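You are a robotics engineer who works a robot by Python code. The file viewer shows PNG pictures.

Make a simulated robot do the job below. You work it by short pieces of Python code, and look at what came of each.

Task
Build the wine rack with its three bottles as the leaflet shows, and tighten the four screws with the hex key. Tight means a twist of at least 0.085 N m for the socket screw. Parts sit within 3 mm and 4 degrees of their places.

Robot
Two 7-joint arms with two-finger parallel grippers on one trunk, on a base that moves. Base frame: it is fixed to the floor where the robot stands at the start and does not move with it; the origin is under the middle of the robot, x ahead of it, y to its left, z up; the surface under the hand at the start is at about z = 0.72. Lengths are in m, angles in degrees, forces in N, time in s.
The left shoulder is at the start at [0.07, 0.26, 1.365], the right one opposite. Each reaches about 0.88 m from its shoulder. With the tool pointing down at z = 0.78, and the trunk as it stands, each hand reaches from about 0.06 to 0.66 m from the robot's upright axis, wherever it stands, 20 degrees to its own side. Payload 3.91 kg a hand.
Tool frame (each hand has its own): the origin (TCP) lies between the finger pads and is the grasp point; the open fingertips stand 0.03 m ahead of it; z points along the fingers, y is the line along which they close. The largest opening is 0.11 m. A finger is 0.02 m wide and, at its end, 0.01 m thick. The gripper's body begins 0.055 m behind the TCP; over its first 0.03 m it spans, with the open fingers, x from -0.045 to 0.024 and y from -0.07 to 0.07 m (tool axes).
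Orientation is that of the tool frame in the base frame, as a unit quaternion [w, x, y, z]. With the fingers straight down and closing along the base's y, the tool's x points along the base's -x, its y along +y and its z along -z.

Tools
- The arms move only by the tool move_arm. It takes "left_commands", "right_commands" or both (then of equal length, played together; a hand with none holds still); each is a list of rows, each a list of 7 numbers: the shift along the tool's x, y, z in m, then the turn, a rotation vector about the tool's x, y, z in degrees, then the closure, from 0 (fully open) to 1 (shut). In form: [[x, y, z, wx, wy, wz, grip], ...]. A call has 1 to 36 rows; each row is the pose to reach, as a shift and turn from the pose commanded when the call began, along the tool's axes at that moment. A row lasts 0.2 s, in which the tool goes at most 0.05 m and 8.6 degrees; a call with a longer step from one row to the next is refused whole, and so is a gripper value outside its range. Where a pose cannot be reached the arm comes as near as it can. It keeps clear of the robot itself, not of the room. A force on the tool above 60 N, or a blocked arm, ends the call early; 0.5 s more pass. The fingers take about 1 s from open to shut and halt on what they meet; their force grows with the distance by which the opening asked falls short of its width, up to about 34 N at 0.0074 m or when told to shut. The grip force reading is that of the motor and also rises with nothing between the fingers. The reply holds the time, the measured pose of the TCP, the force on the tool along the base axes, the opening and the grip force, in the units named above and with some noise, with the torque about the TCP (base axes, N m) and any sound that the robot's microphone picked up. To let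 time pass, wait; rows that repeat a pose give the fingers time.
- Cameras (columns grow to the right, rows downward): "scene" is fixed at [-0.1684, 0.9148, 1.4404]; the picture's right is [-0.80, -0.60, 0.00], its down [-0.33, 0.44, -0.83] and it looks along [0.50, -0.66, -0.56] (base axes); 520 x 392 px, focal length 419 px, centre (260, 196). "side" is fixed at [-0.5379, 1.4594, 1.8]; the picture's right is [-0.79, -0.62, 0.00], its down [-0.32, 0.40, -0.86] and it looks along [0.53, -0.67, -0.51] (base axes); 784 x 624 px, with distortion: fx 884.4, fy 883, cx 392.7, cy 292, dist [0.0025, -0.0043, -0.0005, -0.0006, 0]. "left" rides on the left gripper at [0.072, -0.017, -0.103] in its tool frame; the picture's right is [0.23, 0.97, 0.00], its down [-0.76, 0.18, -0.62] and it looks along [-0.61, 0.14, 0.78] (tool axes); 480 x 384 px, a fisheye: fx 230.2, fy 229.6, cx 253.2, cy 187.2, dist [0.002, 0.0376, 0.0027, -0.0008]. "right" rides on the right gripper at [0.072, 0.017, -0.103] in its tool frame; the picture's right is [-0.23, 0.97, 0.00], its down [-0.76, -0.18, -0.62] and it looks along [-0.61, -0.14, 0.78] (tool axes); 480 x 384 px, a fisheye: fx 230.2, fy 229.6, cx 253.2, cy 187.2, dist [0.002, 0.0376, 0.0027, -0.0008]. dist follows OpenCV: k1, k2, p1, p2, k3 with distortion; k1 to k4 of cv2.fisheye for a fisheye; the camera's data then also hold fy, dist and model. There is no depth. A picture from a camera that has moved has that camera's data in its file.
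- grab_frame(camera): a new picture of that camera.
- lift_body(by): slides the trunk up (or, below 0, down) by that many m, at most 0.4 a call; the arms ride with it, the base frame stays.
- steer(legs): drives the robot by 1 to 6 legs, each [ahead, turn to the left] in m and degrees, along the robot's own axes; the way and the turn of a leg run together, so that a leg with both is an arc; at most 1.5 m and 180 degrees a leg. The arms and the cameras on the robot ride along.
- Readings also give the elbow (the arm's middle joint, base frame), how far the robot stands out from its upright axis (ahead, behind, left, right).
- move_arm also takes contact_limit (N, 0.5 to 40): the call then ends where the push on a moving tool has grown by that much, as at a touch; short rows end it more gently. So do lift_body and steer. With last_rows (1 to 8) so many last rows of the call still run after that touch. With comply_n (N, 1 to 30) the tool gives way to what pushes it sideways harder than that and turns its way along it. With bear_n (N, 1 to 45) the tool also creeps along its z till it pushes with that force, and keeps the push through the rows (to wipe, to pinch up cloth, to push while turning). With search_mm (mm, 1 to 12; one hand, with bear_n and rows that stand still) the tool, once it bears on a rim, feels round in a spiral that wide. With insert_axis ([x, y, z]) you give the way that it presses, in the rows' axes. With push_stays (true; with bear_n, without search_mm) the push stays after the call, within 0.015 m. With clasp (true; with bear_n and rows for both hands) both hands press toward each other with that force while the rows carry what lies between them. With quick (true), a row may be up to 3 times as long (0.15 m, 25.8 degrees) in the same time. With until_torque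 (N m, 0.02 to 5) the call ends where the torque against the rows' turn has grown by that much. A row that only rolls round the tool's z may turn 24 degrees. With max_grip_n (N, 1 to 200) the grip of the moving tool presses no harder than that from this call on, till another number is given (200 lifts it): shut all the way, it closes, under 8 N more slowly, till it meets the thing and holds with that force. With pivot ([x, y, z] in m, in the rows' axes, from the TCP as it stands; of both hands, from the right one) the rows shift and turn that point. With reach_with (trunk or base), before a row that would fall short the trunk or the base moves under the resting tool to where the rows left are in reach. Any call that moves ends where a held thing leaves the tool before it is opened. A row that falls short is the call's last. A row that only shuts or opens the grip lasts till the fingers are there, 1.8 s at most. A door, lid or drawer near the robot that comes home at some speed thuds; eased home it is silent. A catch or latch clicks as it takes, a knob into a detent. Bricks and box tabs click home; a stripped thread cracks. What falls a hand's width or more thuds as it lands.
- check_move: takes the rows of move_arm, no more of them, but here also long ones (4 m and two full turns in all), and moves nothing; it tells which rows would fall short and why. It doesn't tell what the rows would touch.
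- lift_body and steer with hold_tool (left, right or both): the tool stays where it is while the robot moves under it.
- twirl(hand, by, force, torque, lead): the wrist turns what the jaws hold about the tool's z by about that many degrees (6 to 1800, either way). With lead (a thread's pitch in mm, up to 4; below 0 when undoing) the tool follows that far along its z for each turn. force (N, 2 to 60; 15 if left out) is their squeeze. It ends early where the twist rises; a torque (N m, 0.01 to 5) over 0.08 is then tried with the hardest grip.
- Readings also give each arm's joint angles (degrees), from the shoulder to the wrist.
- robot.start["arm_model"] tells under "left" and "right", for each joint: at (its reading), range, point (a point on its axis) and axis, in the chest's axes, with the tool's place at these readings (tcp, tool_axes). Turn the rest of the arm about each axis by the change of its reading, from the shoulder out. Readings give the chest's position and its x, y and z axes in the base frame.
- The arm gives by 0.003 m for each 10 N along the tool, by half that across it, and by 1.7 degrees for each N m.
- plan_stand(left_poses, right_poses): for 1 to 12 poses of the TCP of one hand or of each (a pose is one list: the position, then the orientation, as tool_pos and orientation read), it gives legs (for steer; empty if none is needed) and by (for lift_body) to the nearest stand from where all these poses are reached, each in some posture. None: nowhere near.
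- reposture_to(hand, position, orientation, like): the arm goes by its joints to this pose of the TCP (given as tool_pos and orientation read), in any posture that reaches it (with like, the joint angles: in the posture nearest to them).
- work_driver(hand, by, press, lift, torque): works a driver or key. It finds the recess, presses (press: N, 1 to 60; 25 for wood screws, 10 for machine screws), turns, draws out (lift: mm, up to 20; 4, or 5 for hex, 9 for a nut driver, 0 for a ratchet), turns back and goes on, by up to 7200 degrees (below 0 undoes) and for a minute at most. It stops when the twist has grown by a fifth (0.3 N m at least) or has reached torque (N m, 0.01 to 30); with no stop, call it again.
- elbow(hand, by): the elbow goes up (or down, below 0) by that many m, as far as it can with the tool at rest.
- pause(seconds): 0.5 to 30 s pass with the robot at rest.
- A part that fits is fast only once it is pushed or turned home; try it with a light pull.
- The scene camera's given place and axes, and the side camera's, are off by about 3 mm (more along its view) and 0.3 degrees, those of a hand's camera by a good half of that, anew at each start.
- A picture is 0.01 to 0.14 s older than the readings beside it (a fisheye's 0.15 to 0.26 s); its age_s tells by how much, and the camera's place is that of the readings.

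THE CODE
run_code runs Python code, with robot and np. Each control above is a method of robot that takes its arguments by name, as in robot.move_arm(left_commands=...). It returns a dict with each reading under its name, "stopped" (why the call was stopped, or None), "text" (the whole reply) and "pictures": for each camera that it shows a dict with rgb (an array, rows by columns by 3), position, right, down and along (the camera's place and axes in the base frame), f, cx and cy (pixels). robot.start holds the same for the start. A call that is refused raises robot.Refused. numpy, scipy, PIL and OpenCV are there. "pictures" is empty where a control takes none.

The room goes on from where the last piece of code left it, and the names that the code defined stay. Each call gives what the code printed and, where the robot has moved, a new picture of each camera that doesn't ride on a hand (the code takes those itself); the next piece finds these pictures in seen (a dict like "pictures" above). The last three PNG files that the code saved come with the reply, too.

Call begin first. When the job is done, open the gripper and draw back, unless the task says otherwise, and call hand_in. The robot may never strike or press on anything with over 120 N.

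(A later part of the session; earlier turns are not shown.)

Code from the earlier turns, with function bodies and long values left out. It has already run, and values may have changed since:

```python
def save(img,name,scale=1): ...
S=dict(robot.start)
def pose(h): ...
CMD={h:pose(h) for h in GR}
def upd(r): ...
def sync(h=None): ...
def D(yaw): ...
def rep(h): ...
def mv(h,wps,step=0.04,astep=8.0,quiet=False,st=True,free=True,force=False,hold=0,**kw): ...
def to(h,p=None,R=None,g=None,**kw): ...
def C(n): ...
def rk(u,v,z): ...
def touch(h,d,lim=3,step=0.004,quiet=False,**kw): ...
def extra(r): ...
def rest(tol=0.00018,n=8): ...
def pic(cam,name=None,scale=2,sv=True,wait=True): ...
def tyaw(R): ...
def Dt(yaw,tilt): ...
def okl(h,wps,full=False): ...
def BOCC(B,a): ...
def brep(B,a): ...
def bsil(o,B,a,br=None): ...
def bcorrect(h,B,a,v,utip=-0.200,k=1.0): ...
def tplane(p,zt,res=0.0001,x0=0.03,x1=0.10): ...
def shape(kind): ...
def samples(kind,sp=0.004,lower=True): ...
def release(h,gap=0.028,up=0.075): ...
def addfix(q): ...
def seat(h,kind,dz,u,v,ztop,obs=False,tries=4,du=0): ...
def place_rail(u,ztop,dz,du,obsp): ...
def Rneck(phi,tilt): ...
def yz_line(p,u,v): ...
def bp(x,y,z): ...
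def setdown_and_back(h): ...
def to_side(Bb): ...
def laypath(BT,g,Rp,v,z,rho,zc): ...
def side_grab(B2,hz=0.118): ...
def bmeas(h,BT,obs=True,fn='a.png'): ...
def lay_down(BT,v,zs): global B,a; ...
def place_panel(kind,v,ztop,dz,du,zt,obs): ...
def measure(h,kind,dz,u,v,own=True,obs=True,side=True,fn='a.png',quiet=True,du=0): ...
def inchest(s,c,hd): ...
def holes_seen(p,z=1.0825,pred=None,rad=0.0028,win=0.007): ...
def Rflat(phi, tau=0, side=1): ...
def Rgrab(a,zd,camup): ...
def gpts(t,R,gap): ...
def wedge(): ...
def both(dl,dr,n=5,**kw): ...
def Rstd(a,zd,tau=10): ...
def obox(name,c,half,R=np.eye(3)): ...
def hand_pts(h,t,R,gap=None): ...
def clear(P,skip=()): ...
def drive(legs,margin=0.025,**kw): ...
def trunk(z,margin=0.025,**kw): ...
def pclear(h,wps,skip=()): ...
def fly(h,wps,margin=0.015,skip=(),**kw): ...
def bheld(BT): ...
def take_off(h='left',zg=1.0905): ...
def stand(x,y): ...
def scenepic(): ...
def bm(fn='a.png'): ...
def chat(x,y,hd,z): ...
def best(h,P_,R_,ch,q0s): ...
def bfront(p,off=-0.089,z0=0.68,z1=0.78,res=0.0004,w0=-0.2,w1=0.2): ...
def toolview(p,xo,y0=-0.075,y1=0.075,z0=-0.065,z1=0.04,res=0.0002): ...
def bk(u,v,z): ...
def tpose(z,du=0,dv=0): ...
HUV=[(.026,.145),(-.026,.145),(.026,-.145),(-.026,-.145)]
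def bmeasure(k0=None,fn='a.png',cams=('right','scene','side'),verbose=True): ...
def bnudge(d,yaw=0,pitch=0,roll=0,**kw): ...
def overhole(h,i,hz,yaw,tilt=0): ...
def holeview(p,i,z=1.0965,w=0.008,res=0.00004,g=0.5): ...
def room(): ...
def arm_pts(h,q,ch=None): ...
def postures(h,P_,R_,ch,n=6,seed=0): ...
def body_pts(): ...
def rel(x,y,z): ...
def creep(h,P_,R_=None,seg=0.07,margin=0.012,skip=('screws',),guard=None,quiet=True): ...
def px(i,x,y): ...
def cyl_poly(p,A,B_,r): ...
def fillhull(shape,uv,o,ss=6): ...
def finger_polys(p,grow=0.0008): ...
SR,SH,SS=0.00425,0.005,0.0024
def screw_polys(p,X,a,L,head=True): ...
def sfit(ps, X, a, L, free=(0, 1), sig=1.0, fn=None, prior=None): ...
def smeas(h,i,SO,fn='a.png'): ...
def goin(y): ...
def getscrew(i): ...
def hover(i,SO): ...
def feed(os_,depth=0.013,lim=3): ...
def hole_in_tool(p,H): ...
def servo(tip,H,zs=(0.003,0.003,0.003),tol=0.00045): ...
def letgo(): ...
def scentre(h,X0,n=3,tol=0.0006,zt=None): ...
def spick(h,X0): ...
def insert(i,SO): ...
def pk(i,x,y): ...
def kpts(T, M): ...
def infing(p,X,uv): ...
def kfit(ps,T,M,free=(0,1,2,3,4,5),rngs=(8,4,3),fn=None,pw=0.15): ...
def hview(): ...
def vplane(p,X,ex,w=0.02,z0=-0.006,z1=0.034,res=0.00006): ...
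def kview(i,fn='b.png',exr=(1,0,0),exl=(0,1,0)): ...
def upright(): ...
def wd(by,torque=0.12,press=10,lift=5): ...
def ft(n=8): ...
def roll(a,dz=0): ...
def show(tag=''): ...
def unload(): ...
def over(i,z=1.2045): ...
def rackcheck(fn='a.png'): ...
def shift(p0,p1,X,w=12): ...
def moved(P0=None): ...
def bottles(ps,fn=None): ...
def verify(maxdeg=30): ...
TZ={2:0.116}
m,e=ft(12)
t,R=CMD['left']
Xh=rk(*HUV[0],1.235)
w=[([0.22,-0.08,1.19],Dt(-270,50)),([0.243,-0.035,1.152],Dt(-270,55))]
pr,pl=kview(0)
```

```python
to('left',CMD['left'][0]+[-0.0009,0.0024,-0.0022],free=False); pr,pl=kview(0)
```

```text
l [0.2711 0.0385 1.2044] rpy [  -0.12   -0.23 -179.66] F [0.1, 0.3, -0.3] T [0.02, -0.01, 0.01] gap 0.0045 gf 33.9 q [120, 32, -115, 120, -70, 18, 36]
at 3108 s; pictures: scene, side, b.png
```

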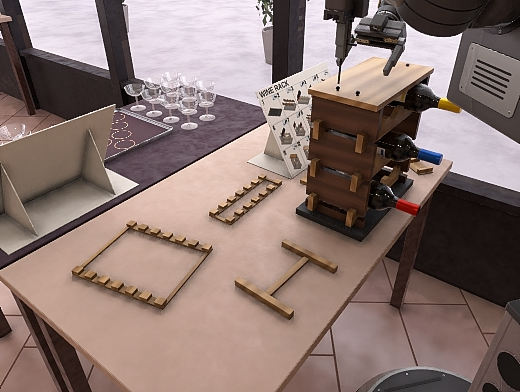

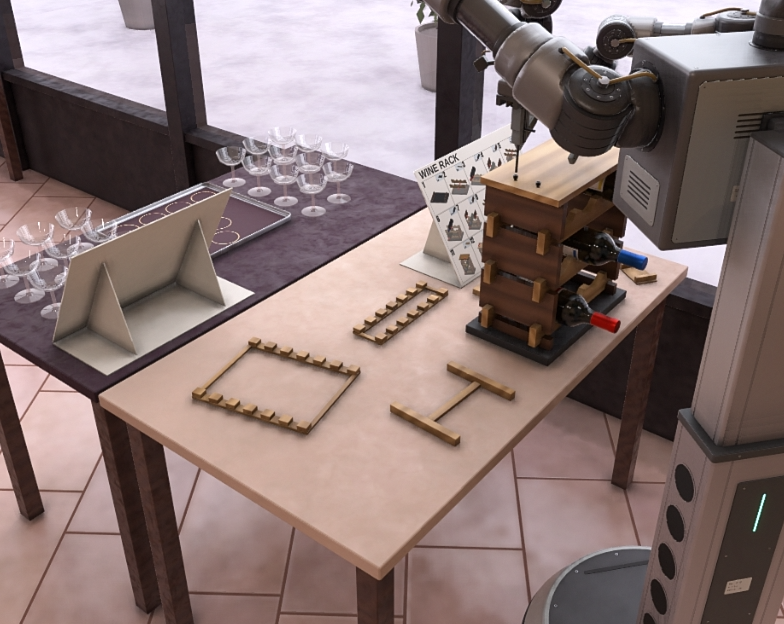

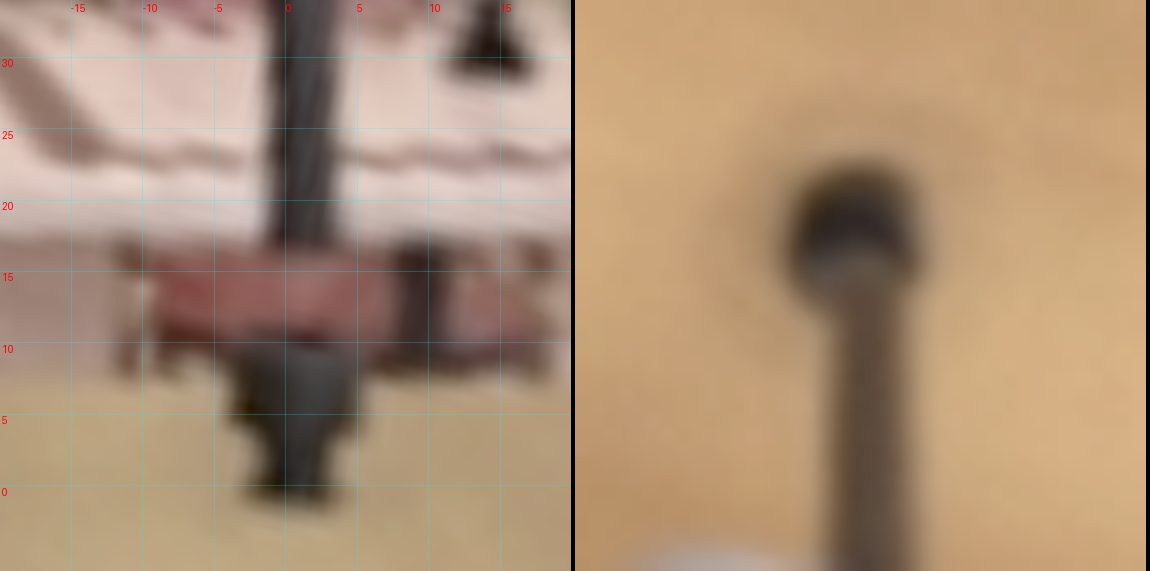

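```python
to('left',CMD['left'][0]+[0,0.0007,0],free=False,quiet=True)
r=wd(2000); pr,pl=kview(0); moved()
```

```text
t: 3165.3 | stopped: None | ['turned: 61.0'] [] T [-0.02, 0.0, -0.03]
l [0.2698 0.0399 1.1994] rpy [ 0.26 -0.94 10.1 ] F [0.9, 0.1, -0.1] T [-0.01, -0.03, -0.04] gap 0.0045 gf 33.8 q [118, 32, -111, 121, -74, 16, -133] 
ref stand  [[0.0, 0.0], [-0.1, 0.1]]
ref holder [[-0.2, 0.2], [0.1, 0.1]]
base FL    [[-0.1, -0.2], [0.1, 0.7]]
base BL    [[-0.1, 0.3], [-0.2, 0.5]]
rail1 F    [[0.1, -0.4], [0.1, -0.5]]
rail2 F    [[-0.3, -0.1], [-0.1, -0.4]]
rail3 F    [[0.8, -2.9], [1.3, -3.6]]
rail3 B    [[-0.4, -0.6], [0.0, -1.7]]
top FL     [[0.2, -1.6], [0.3, -0.7]]
top BL     [[0.6, -1.5], [0.8, -1.8]]
red        [[-0.6, -0.2], [-2.6, -0.8]]
blue       [[-5.2, -0.8], [-4.7, -2.1]]
at 3169 s; pictures: scene, side, b.png
```

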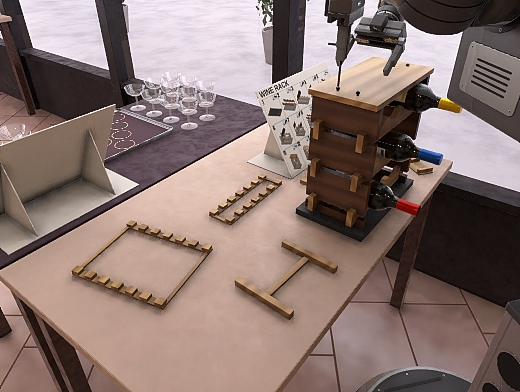

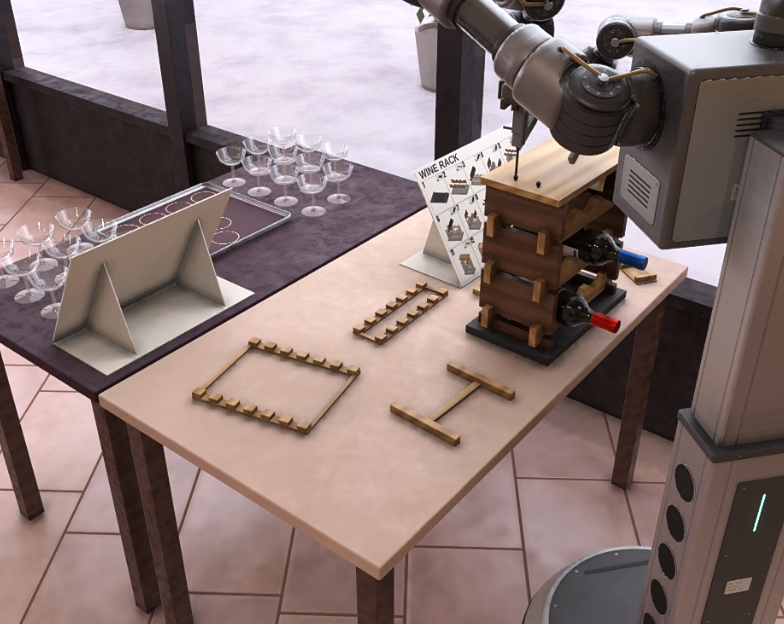

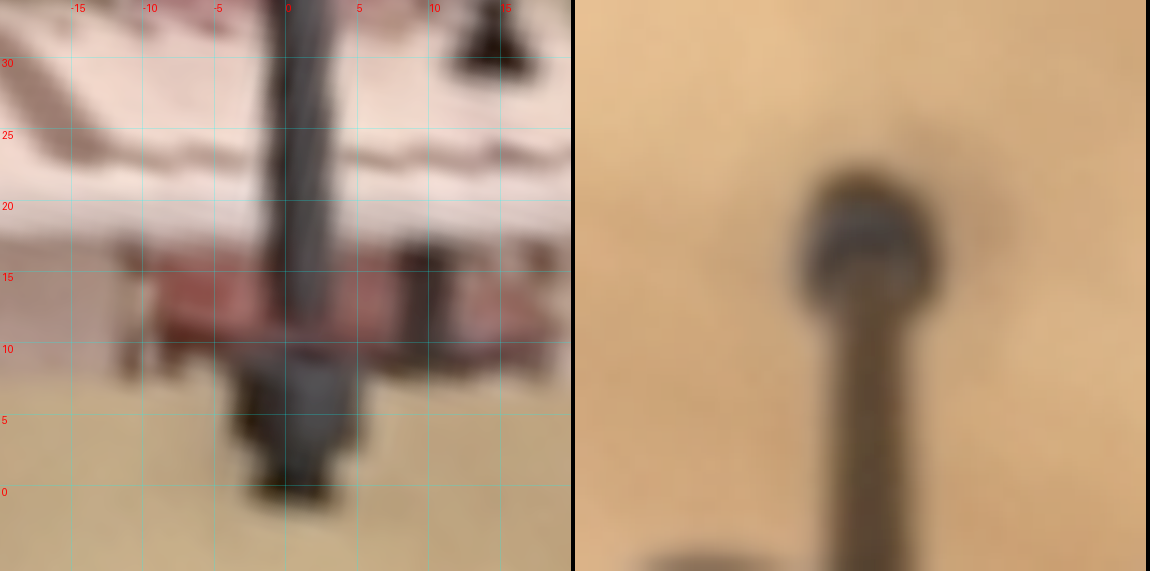

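```python
def kmask_polys(p):
    t,R=p['tool']; return [cyl_poly(p,t+R@[0,0.0003,0.02],t+R@[0,0.0003,0.0925],0.0031)]
def head_in_tool(p,zt,o0=(0,0),vis=0.003,fn=None):
    # the head's top at tool depth zt; the key and fingers are masked out
    global finger_polys,SR,SH
    t,R=p['tool']; fp=finger_polys; SR,SH=0.00455,0.0055
    finger_polys=lambda q,grow=0.0008: fp(q,grow)+kmask_polys(q)
    try: X,a_,L_,e=sfit([p],t+R@[o0[0],o0[1],zt],R[:,2],max(vis,0.0003),free=(0,1),fn=fn)
    finally: finger_polys=fp
    return R.T@(X-t),e
z0=pose('left')[0][2]; upright()
p=pic('left'); print(head_in_tool(p,0.0945,fn='a.png'))
roll(-3); sync('left')
st=touch('left',[0,0,-0.008],lim=4,step=0.001,comply_n=1); print('went down',z0-pose('left')[0][2])
pr,pl=kview(0); print(head_in_tool(pl,0.0895,fn='c.png'))
```

```text
(array([ 0.0005, -0.0005,  0.0945]), np.float64(0.11157804828159328))
  ! stopped in row 8 (left hand): the force on the tool changed by as much as was asked; the commanded pose now lies on the row's line, as far along as the tool got []
touch [0.2702 0.0413 1.1926] [-0.1, -0.4, 0.5] -> l [0.2701 0.0413 1.1926] rpy [-0.33  0.15 12.97] F [0.0, 1.1, 0.6] T [-0.04, 0.02, 0.01] gap 0.0045 gf 33.8 q [118, 33, -113, 121, -72, 16, -131] 
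went down 0.006799999999999917
(array([ 0.0002, -0.0001,  0.0895]), np.float64(0.24155296975460286))
at 3176 s; pictures: scene, side, a.png, b.png, c.png
```

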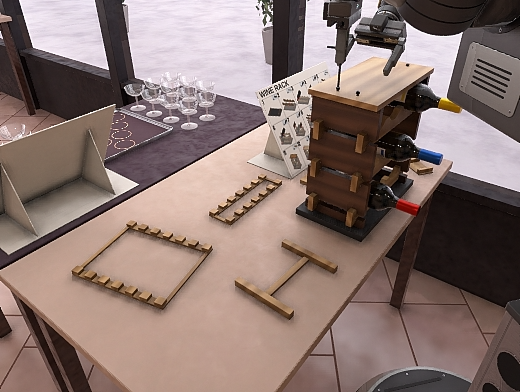

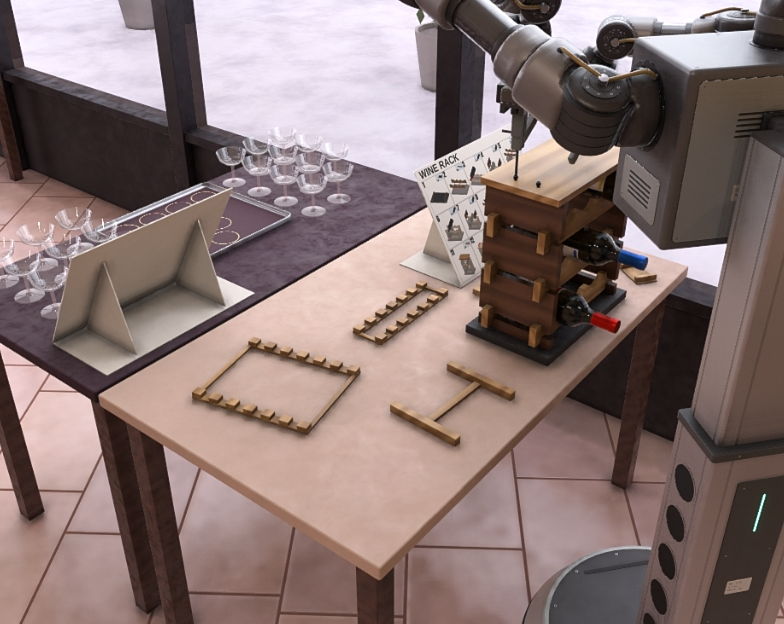

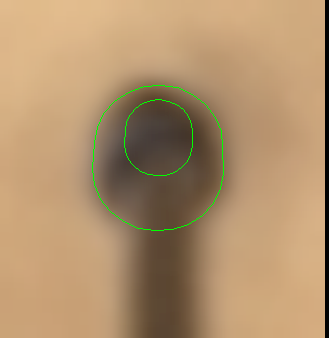

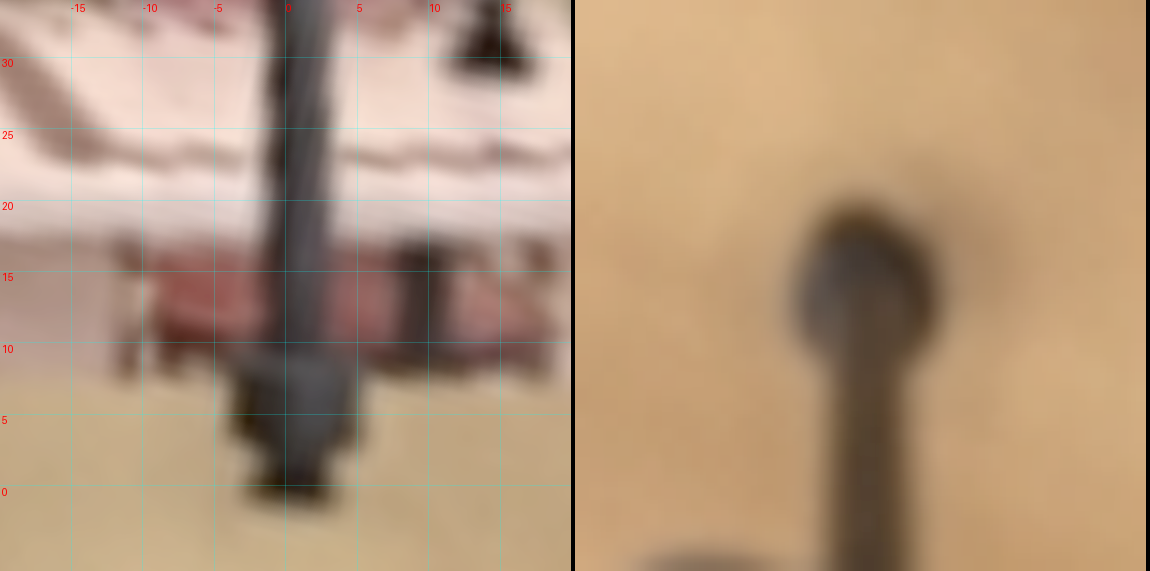

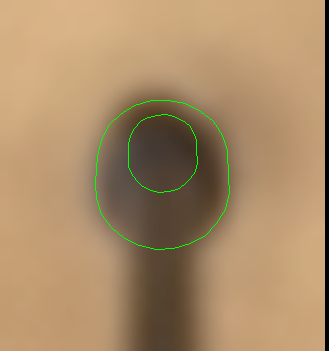

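```python
OS=np.array([0.0002,-0.0001]); ZS=pose('left')[0][2]; ZT=0.0895
def rollrows(a,dz=0,step=20,**kw):
    n=int(np.ceil(abs(a)/step)); assert n<=36
    r=upd(robot.move_arm(left_commands=[[0,0,dz*i/n,0,0,a*i/n,1] for i in range(1,n+1)],**kw)); ex=extra(r)
    if ex or r['stopped']: print('  !',r['stopped'],ex)
    st=r['stopped']; rest(); sync('left'); return st
def kcentre(vis,n=5,tol=0.00045):
    for i in range(n):
        p=pic('left'); t,R=p['tool']; o,e=head_in_tool(p,ZT+(pose('left')[0][2]-ZS),vis=vis); d=o[:2]-OS; print('   head - tip mm',(d*1000).round(2),'height %.1f'%((pose('left')[0][2]-ZS)*1000),'res %.2f'%e)
        if np.hypot(*d)<tol or i==n-1: return d
        to('left',CMD['left'][0]+R@[d[0]*0.8,d[1]*0.8,0],free=False,quiet=True)
def kseat(vis):
    for k_ in range(3):
        kcentre(vis); z0=pose('left')[0][2]
        touch('left',[0,0,ZS-0.003-z0],lim=4,step=0.001,comply_n=1,quiet=True); z=pose('left')[0][2]; print('  seated at %+.1f mm'%((z-ZS)*1000))
        if z<ZS+0.0018: return True
        to('left',CMD['left'][0]+[0,0,0.002],free=False,quiet=True)
    return False
def kback(a):
    t,R=CMD['left']; mv('left',[(t+[0,0,0.0075],R)],step=0.002,contact_limit=6,free=False,quiet=True); assert not S['stopped']
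    rollrows(-a); upright()
kback(240); print(S['left_joint angles'])
print(kseat(0.003))
```

```text
[119.2, 32.2, -114.3, 120.9, -70.5, 16.9, 109.6]
   head - tip mm [-1.1   0.87] height 6.9 res 0.20
   head - tip mm [-0.65 -0.58] height 7.3 res 0.12
   head - tip mm [-0.06  0.78] height 6.2 res 0.14
   head - tip mm [-0.   -0.51] height 6.3 res 0.10
   head - tip mm [-0.91 -1.63] height 7.3 res 0.09
  ! stopped in row 9 (left hand): the force on the tool changed by as much as was asked; the commanded pose now lies on the row's line, as far along as the tool got []
  seated at +1.6 mm
True
at 3197 s; pictures: scene, side
```

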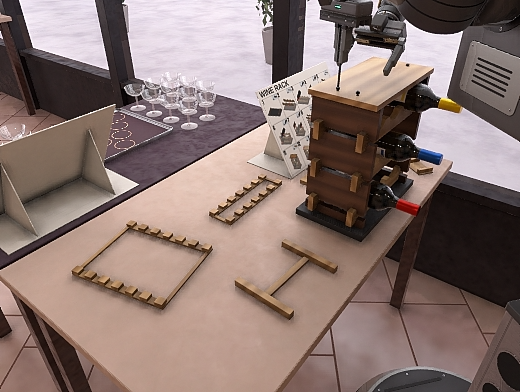

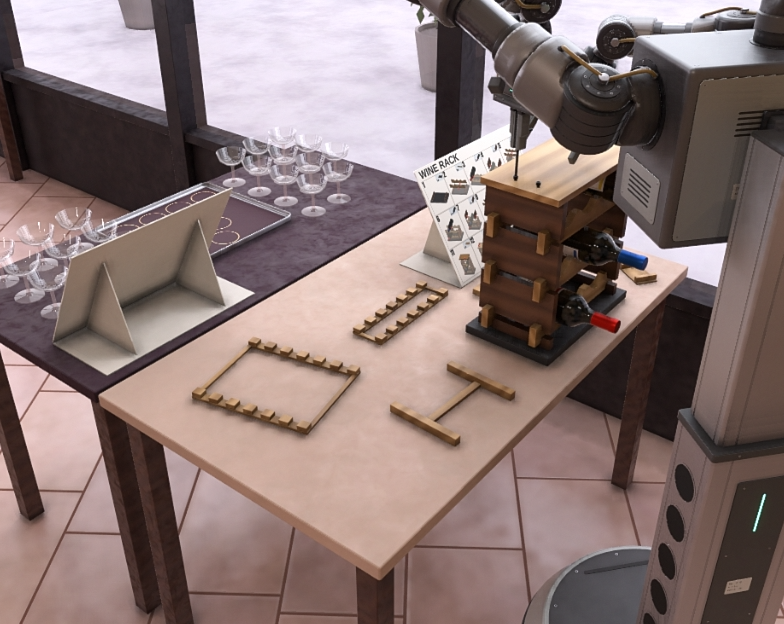

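```python
pr,pl=kview(0); print(head_in_tool(pl,ZT+0.0016,fn='c.png')); print(ft(4))
```

```text
(array([ 0.0002, -0.0012,  0.0911]), np.float64(0.2725496567531274))
(array([-0.625 , -0.    ,  0.55  ,  0.0025,  0.0225,  0.0075]), np.float64(0.0081967981553775))
at 3200 s; pictures: scene, side, b.png, c.png
```

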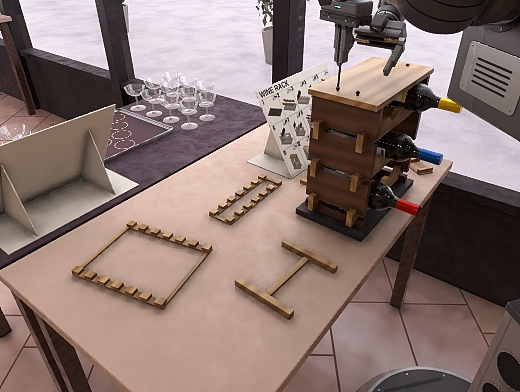

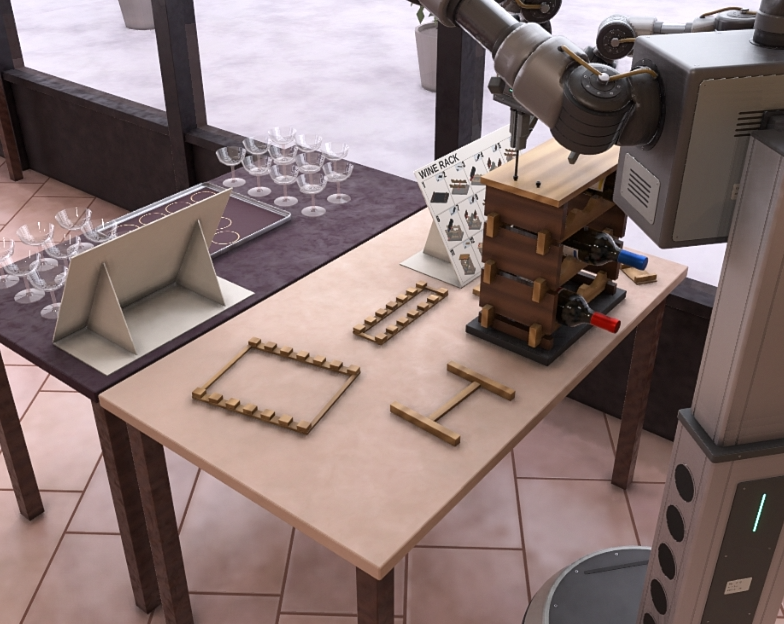

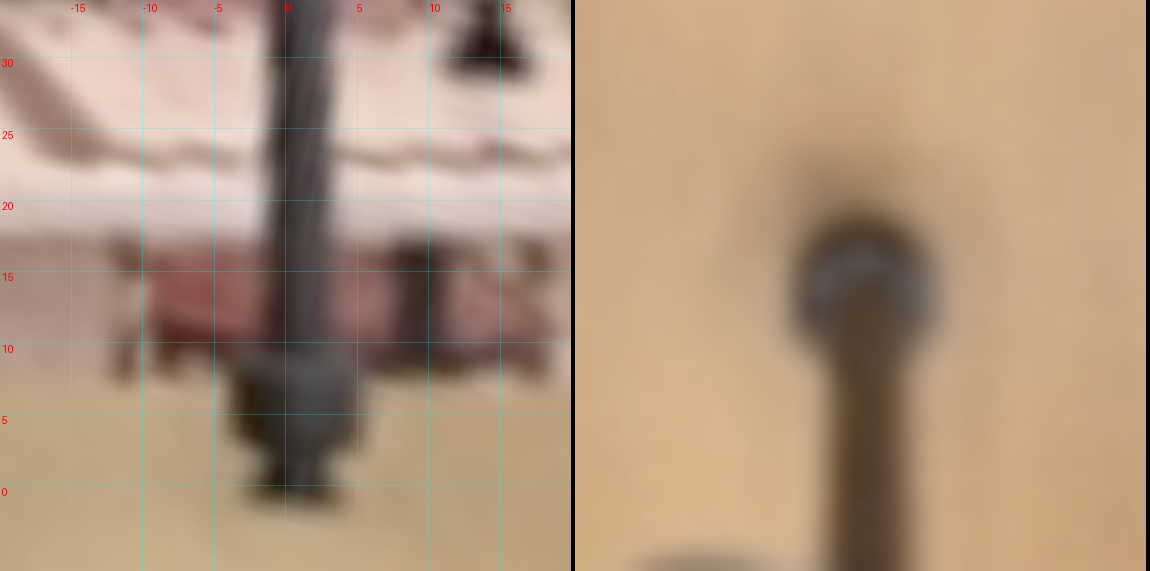

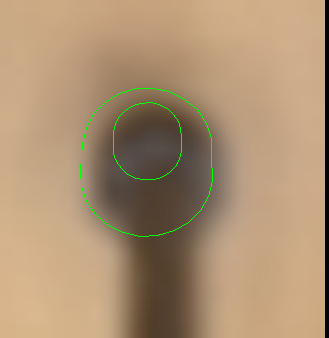

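```python
for CH in([1,0,0],[1,0.5,0],[1,0,-0.5]): print(CH,head_in_tool(pl,ZT)[0]*1000,head_in_tool(pic('left'),ZT)[0]*1000)
CH=[1,0,0]
st=rollrows(270,dz=0.0007,step=7.5,until_torque=0.07); rep('left'); print(ft(4)); pr,pl=kview(0); print(head_in_tool(pl,ZT,fn='c.png'))
```

```text
[1, 0, 0] [ 1.3543 -1.1668 89.4966] [ 1.2049 -1.0348 89.4968]
[1, 0.5, 0] [ 1.6621 -1.3364 89.4959] [ 1.238  -1.0393 89.4968]
[1, 0, -0.5] [ 1.1666 -1.2018 89.497 ] [ 1.0455 -1.0492 89.4971]
l [0.2704 0.0392 1.1931] rpy [ -0.28   0.31 -16.91] F [-0.2, 0.3, -3.0] T [0.06, 0.02, -0.01] gap 0.0045 gf 34.3 q [125, 29, -126, 121, -60, 18, -159] 
(array([-0.175 ,  0.6   , -1.5   ,  0.0575,  0.    ,  0.01  ]), np.float64(0.006123724356957945))
(array([0.0005, 0.0004, 0.0895]), np.float64(0.24683830340130344))
at 3213 s; pictures: scene, side, b.png, c.png
```

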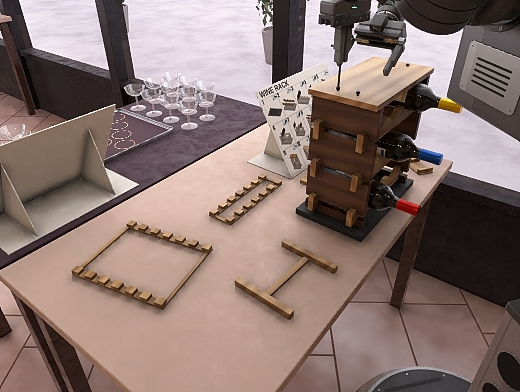

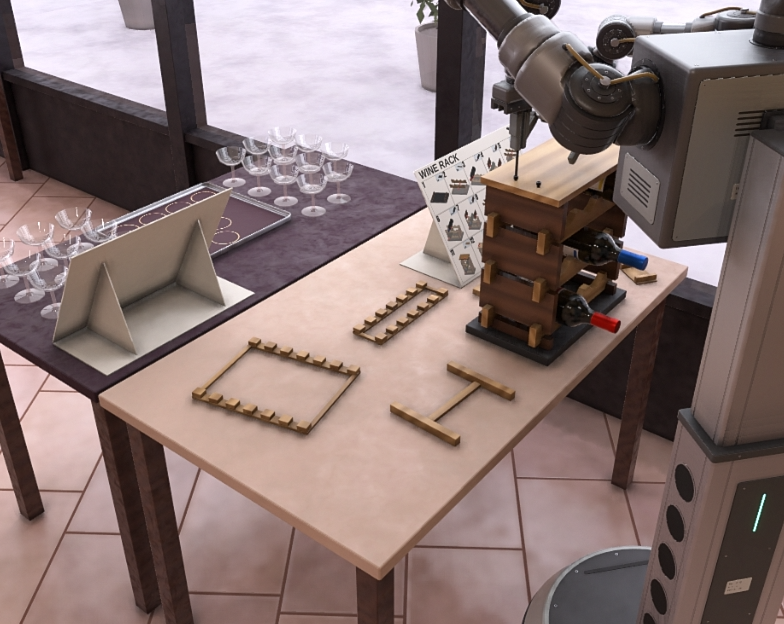

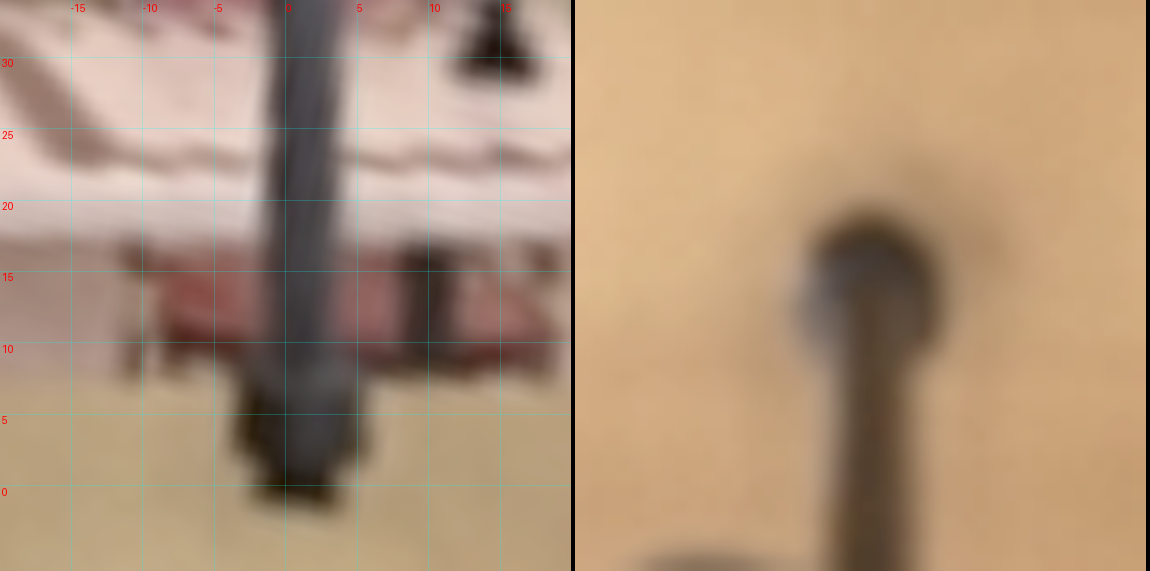

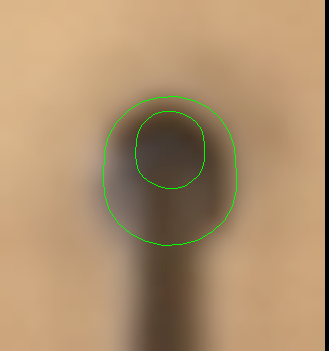

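```python
CH=[1,0,-0.5]
def kback(a):
    roll(-3); sync('left'); t,R=CMD['left']; mv('left',[(t+[0,0,0.008],R)],step=0.002,contact_limit=8,free=False,quiet=True); assert not S['stopped']
    rollrows(-a); upright()
def kseat(vis):
    for k_ in range(3):
        kcentre(vis,n=2,tol=0.0014); z0=pose('left')[0][2]
        touch('left',[0,0,ZS-0.003-z0],lim=4,step=0.001,comply_n=1,quiet=True); z=pose('left')[0][2]; print('  seated at %+.1f mm'%((z-ZS)*1000))
        if z<ZS+0.002: return True
        to('left',CMD['left'][0]+[0,0,0.003],free=False,quiet=True)
    return False
def stroke(vis):
    global ZS
    q7=S['left_joint angles'][6]; back=60*int((160-q7-3)//60); kback(back)
    if not kseat(vis): return 'not seated'
    q7=S['left_joint angles'][6]; a=min(q7+160,300); y0=tyaw(pose('left')[1])
    st=rollrows(a,dz=0.0011*a/360,step=8.4,until_torque=0.07); m,e=ft(4); turned=(y0-tyaw(pose('left')[1]))%360; ZS-=0.0012*turned/360
    print('  stroke %.0f'%turned,'F',m[:3].round(1),'Tz %.3f'%m[5],'z %.4f'%pose('left')[0][2]); return st
ZS=1.1922
for vis in(0.002,0.001):
    st=stroke(vis)
    if st: break
print(st); pr,pl=kview(0)
```

```text
head - tip mm [-0.79  0.03] height 9.0 res 0.11
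  ! stopped in row 11 (left hand): the force on the tool changed by as much as was asked; the commanded pose now lies on the row's line, as far along as the tool got []
  seated at +0.2 mm
  stroke 300 F [-0.4  0.6 -0.2] Tz 0.020 z 1.1920
   head - tip mm [0.15 0.71] height 8.1 res 0.08
  ! stopped in row 12 (left hand): the force on the tool changed by as much as was asked; the commanded pose now lies on the row's line, as far along as the tool got []
  seated at +0.7 mm
  stroke 300 F [-0.4  0.2  2.9] Tz 0.018 z 1.1919
None
at 3262 s; pictures: scene, side, b.png
```

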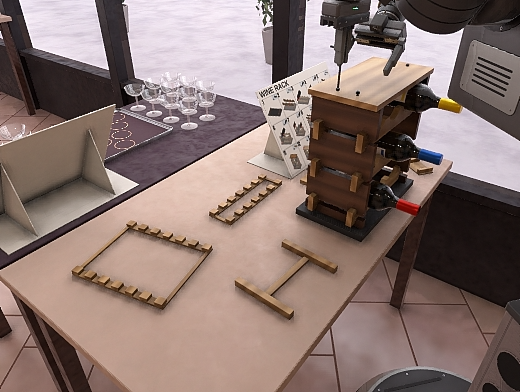

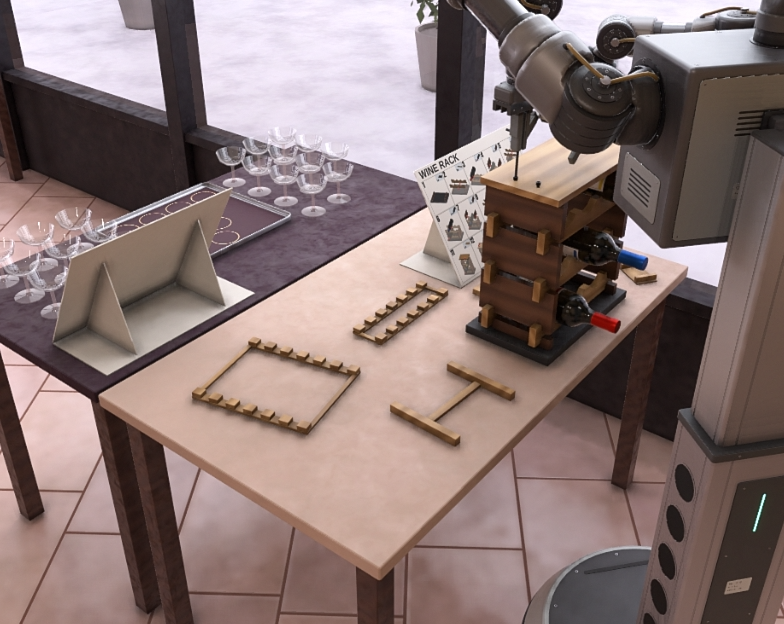

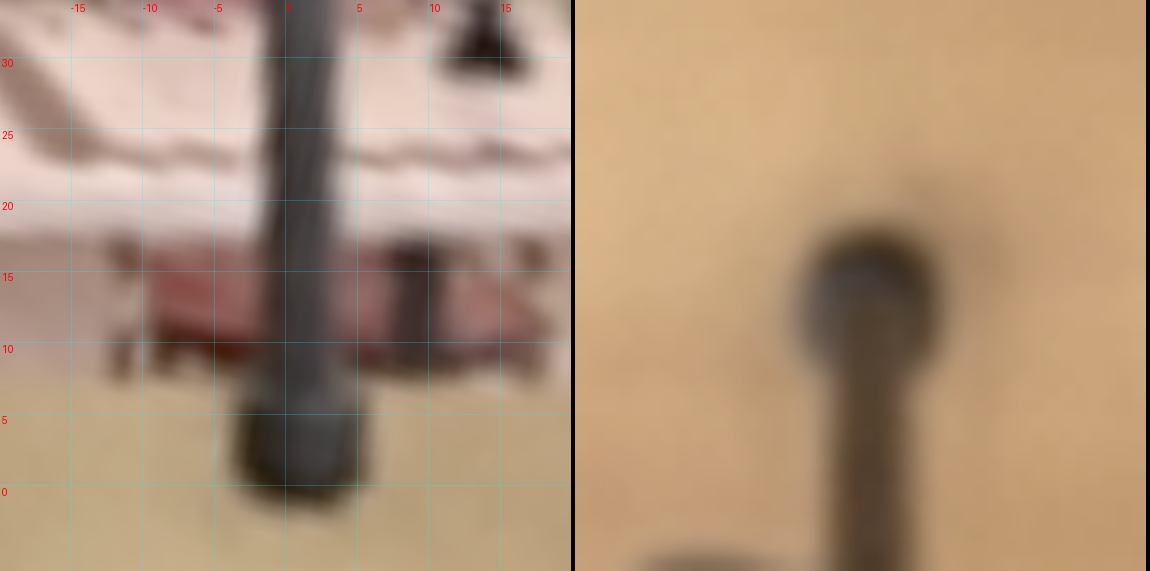

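```python
import time, inspect
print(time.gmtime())
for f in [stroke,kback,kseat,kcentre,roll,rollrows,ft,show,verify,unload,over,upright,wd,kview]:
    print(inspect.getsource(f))
print(ZS, TZ)
rep()
```

```text
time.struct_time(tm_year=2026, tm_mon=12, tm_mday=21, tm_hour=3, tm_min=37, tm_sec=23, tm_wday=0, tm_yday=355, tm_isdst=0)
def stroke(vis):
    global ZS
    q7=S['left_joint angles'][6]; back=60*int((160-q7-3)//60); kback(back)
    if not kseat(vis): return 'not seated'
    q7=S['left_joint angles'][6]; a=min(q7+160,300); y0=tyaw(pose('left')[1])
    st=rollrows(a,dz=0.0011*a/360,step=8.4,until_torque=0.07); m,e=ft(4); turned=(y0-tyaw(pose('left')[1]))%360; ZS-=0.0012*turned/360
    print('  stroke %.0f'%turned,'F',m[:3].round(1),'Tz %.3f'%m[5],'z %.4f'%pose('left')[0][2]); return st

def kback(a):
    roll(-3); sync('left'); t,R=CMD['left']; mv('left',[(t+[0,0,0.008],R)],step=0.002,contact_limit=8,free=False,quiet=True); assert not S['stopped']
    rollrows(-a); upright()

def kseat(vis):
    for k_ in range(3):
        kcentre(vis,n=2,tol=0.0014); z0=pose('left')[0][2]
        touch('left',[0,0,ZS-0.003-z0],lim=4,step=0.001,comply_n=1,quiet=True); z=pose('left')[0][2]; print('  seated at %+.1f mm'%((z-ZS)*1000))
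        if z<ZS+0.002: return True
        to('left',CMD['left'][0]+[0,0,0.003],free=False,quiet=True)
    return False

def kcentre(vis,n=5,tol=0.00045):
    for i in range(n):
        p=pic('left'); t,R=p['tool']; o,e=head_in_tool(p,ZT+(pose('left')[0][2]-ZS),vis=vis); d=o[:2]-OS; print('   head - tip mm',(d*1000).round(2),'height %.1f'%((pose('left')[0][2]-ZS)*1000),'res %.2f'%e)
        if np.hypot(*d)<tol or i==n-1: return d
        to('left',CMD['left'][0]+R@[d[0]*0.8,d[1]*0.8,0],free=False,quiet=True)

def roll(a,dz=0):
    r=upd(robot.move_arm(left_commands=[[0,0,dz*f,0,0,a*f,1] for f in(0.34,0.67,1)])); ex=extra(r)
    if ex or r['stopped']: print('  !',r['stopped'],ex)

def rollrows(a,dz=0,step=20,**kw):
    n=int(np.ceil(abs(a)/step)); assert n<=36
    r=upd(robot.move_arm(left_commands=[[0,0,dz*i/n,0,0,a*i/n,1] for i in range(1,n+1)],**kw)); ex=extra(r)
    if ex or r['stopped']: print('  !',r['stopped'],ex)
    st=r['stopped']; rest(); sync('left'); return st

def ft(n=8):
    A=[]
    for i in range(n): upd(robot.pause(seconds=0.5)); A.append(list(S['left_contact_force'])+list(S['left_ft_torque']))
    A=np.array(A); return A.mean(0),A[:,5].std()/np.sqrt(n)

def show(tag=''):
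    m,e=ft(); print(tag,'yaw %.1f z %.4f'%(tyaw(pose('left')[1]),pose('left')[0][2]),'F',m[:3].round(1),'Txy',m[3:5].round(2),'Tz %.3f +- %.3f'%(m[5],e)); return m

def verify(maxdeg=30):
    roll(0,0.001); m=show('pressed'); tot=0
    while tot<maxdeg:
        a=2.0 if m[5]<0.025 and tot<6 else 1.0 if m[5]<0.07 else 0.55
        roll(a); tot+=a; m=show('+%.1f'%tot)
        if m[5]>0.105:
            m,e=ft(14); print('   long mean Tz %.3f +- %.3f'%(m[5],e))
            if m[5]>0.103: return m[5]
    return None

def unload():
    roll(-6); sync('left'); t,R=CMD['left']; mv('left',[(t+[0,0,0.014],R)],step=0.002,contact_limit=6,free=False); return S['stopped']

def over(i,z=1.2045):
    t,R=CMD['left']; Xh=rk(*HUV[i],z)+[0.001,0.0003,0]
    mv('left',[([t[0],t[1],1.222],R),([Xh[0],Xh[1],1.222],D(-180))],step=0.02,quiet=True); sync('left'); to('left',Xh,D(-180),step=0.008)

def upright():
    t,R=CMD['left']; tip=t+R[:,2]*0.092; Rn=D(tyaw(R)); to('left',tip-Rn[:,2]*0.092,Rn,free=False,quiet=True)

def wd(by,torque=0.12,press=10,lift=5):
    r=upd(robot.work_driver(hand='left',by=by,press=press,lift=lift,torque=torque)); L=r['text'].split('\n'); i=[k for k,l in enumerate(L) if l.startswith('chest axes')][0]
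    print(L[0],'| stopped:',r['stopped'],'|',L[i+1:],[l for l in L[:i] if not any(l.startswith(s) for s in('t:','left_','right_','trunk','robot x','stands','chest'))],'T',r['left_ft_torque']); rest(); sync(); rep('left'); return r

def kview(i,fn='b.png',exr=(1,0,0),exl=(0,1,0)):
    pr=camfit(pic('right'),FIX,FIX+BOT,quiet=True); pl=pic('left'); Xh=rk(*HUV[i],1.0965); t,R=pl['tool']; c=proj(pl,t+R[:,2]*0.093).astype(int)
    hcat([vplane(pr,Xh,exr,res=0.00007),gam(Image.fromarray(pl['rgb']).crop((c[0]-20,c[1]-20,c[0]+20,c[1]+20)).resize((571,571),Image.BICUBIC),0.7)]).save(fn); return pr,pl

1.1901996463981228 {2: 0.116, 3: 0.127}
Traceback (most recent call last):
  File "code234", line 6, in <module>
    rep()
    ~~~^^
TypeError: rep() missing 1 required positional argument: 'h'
at 3262 s; pictures: none, as the robot has not moved
```

```python
rep('left'); print(S['left_joint angles'])
m=show('now')
st=stroke(0.0005); print(st)
kview(0)
```

```text
l [0.27   0.0379 1.1919] rpy [  0.13  -0.1  -11.48] F [-0.4, 0.6, 2.3] T [0.05, 0.02, 0.02] gap 0.0045 gf 33.9 q [125, 28, -126, 121, -60, 17, -154] 
[124.7, 28.4, -125.8, 121.0, -59.9, 17.1, -153.9]
now yaw -11.5 z 1.1919 F [-0.2  0.7  2.6] Txy [0.05 0.02] Tz 0.011 +- 0.006
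   head - tip mm [-1.05 -1.02] height 9.4 res 0.08
   head - tip mm [-0.18 -0.2 ] height 8.7 res 0.09
  ! stopped in row 8 (left hand): the force on the tool changed by as much as was asked; the commanded pose now lies on the row's line, as far along as the tool got []
  seated at +4.9 mm
   head - tip mm [ 1.75 -0.02] height 6.0 res 0.06
   head - tip mm [-0.07  0.2 ] height 7.2 res 0.08
  ! stopped in row 11 (left hand): the force on the tool changed by as much as was asked; the commanded pose now lies on the row's line, as far along as the tool got []
  seated at +1.0 mm
  stroke 300 F [-0.7  1.4  0.7] Tz 0.008 z 1.1907
None
at 3300 s; pictures: scene, side, b.png
```

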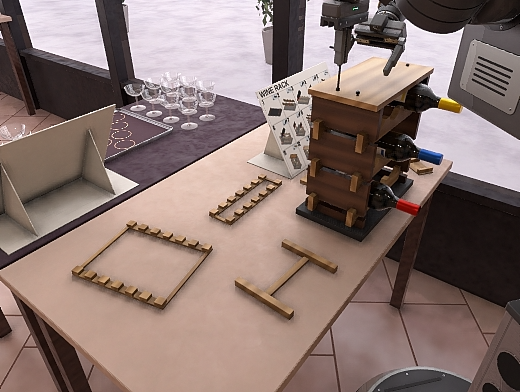

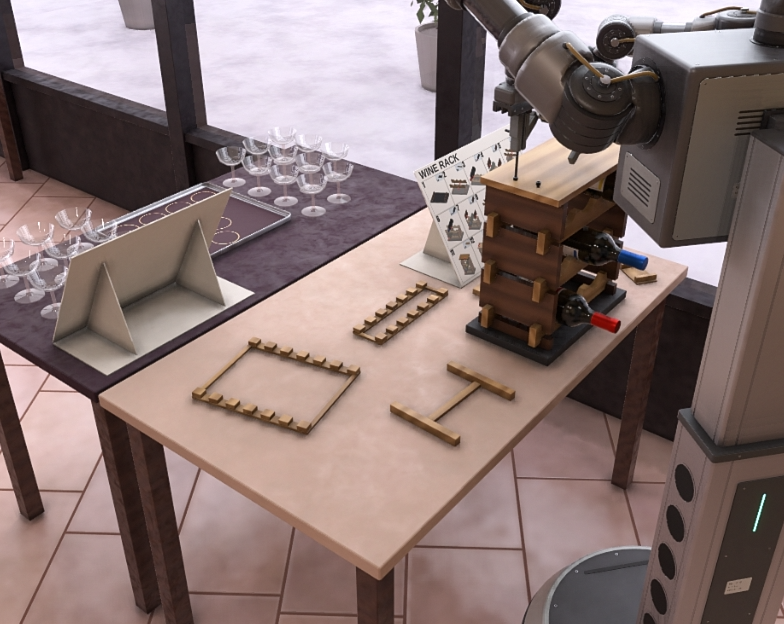

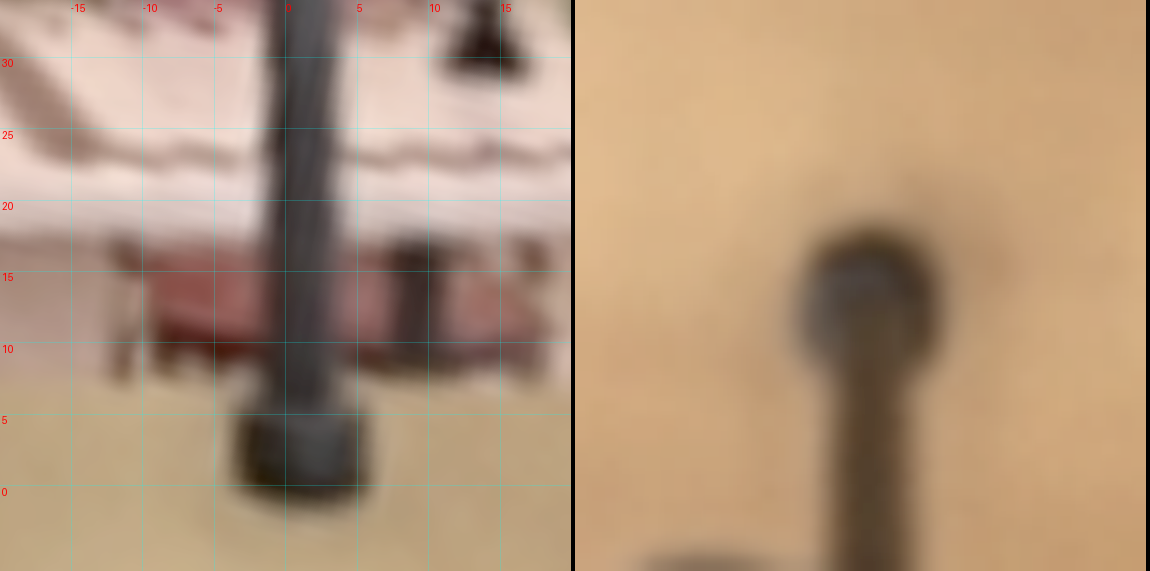

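```python
st=stroke(0.0001); print(st)
m=show('after')
kview(0)
```

```text
head - tip mm [-0.51 -0.28] height 8.1 res 0.09
  ! stopped in row 12 (left hand): the force on the tool changed by as much as was asked; the commanded pose now lies on the row's line, as far along as the tool got []
  seated at +1.0 mm
  stroke 300 F [-1.  -0.3  0.5] Tz 0.025 z 1.1889
None
after yaw -5.7 z 1.1889 F [-1.1 -0.3  0.4] Txy [-0.02  0.1 ] Tz 0.009 +- 0.006
at 3329 s; pictures: scene, side, b.png
```

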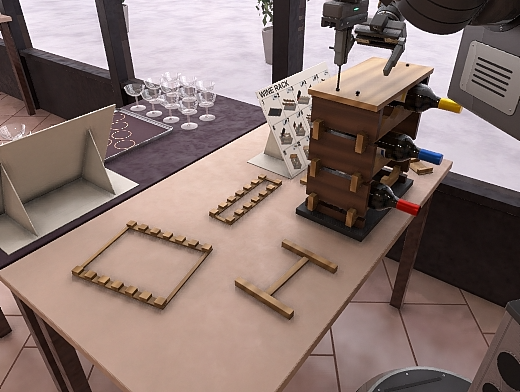

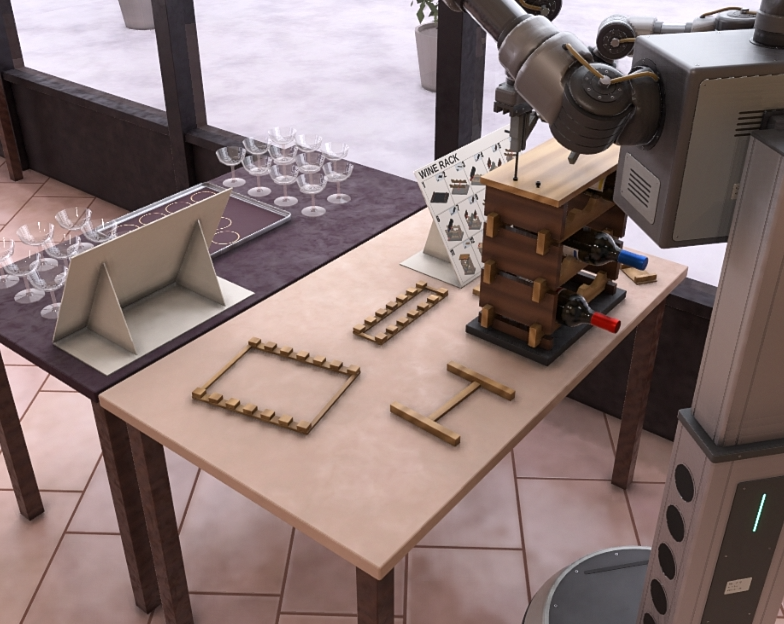

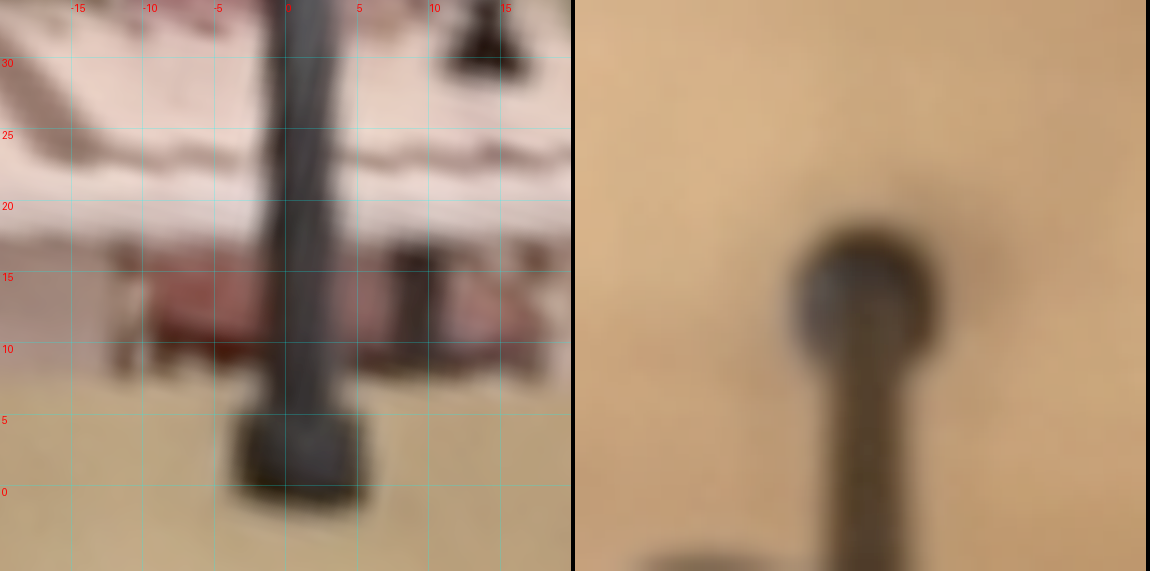

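```python
st=stroke(0.0001); print(st)
m=show('after')
kview(0)
```

```text
head - tip mm [-1.08 -0.04] height 10.0 res 0.07
  ! stopped in row 13 (left hand): the force on the tool changed by as much as was asked; the commanded pose now lies on the row's line, as far along as the tool got []
  seated at +1.5 mm
  ! stopped in row 3 (left hand): the torque grew by the amount asked; the commanded pose is now the measured one []
  stroke 18 F [-0.4  0.3  0.3] Tz -0.003 z 1.1898
stopped in row 3 (left hand): the torque grew by the amount asked; the commanded pose is now the measured one
after yaw -80.2 z 1.1898 F [-0.4  0.1  0.5] Txy [-0.    0.03] Tz -0.001 +- 0.009
at 3351 s; pictures: scene, side, b.png
```

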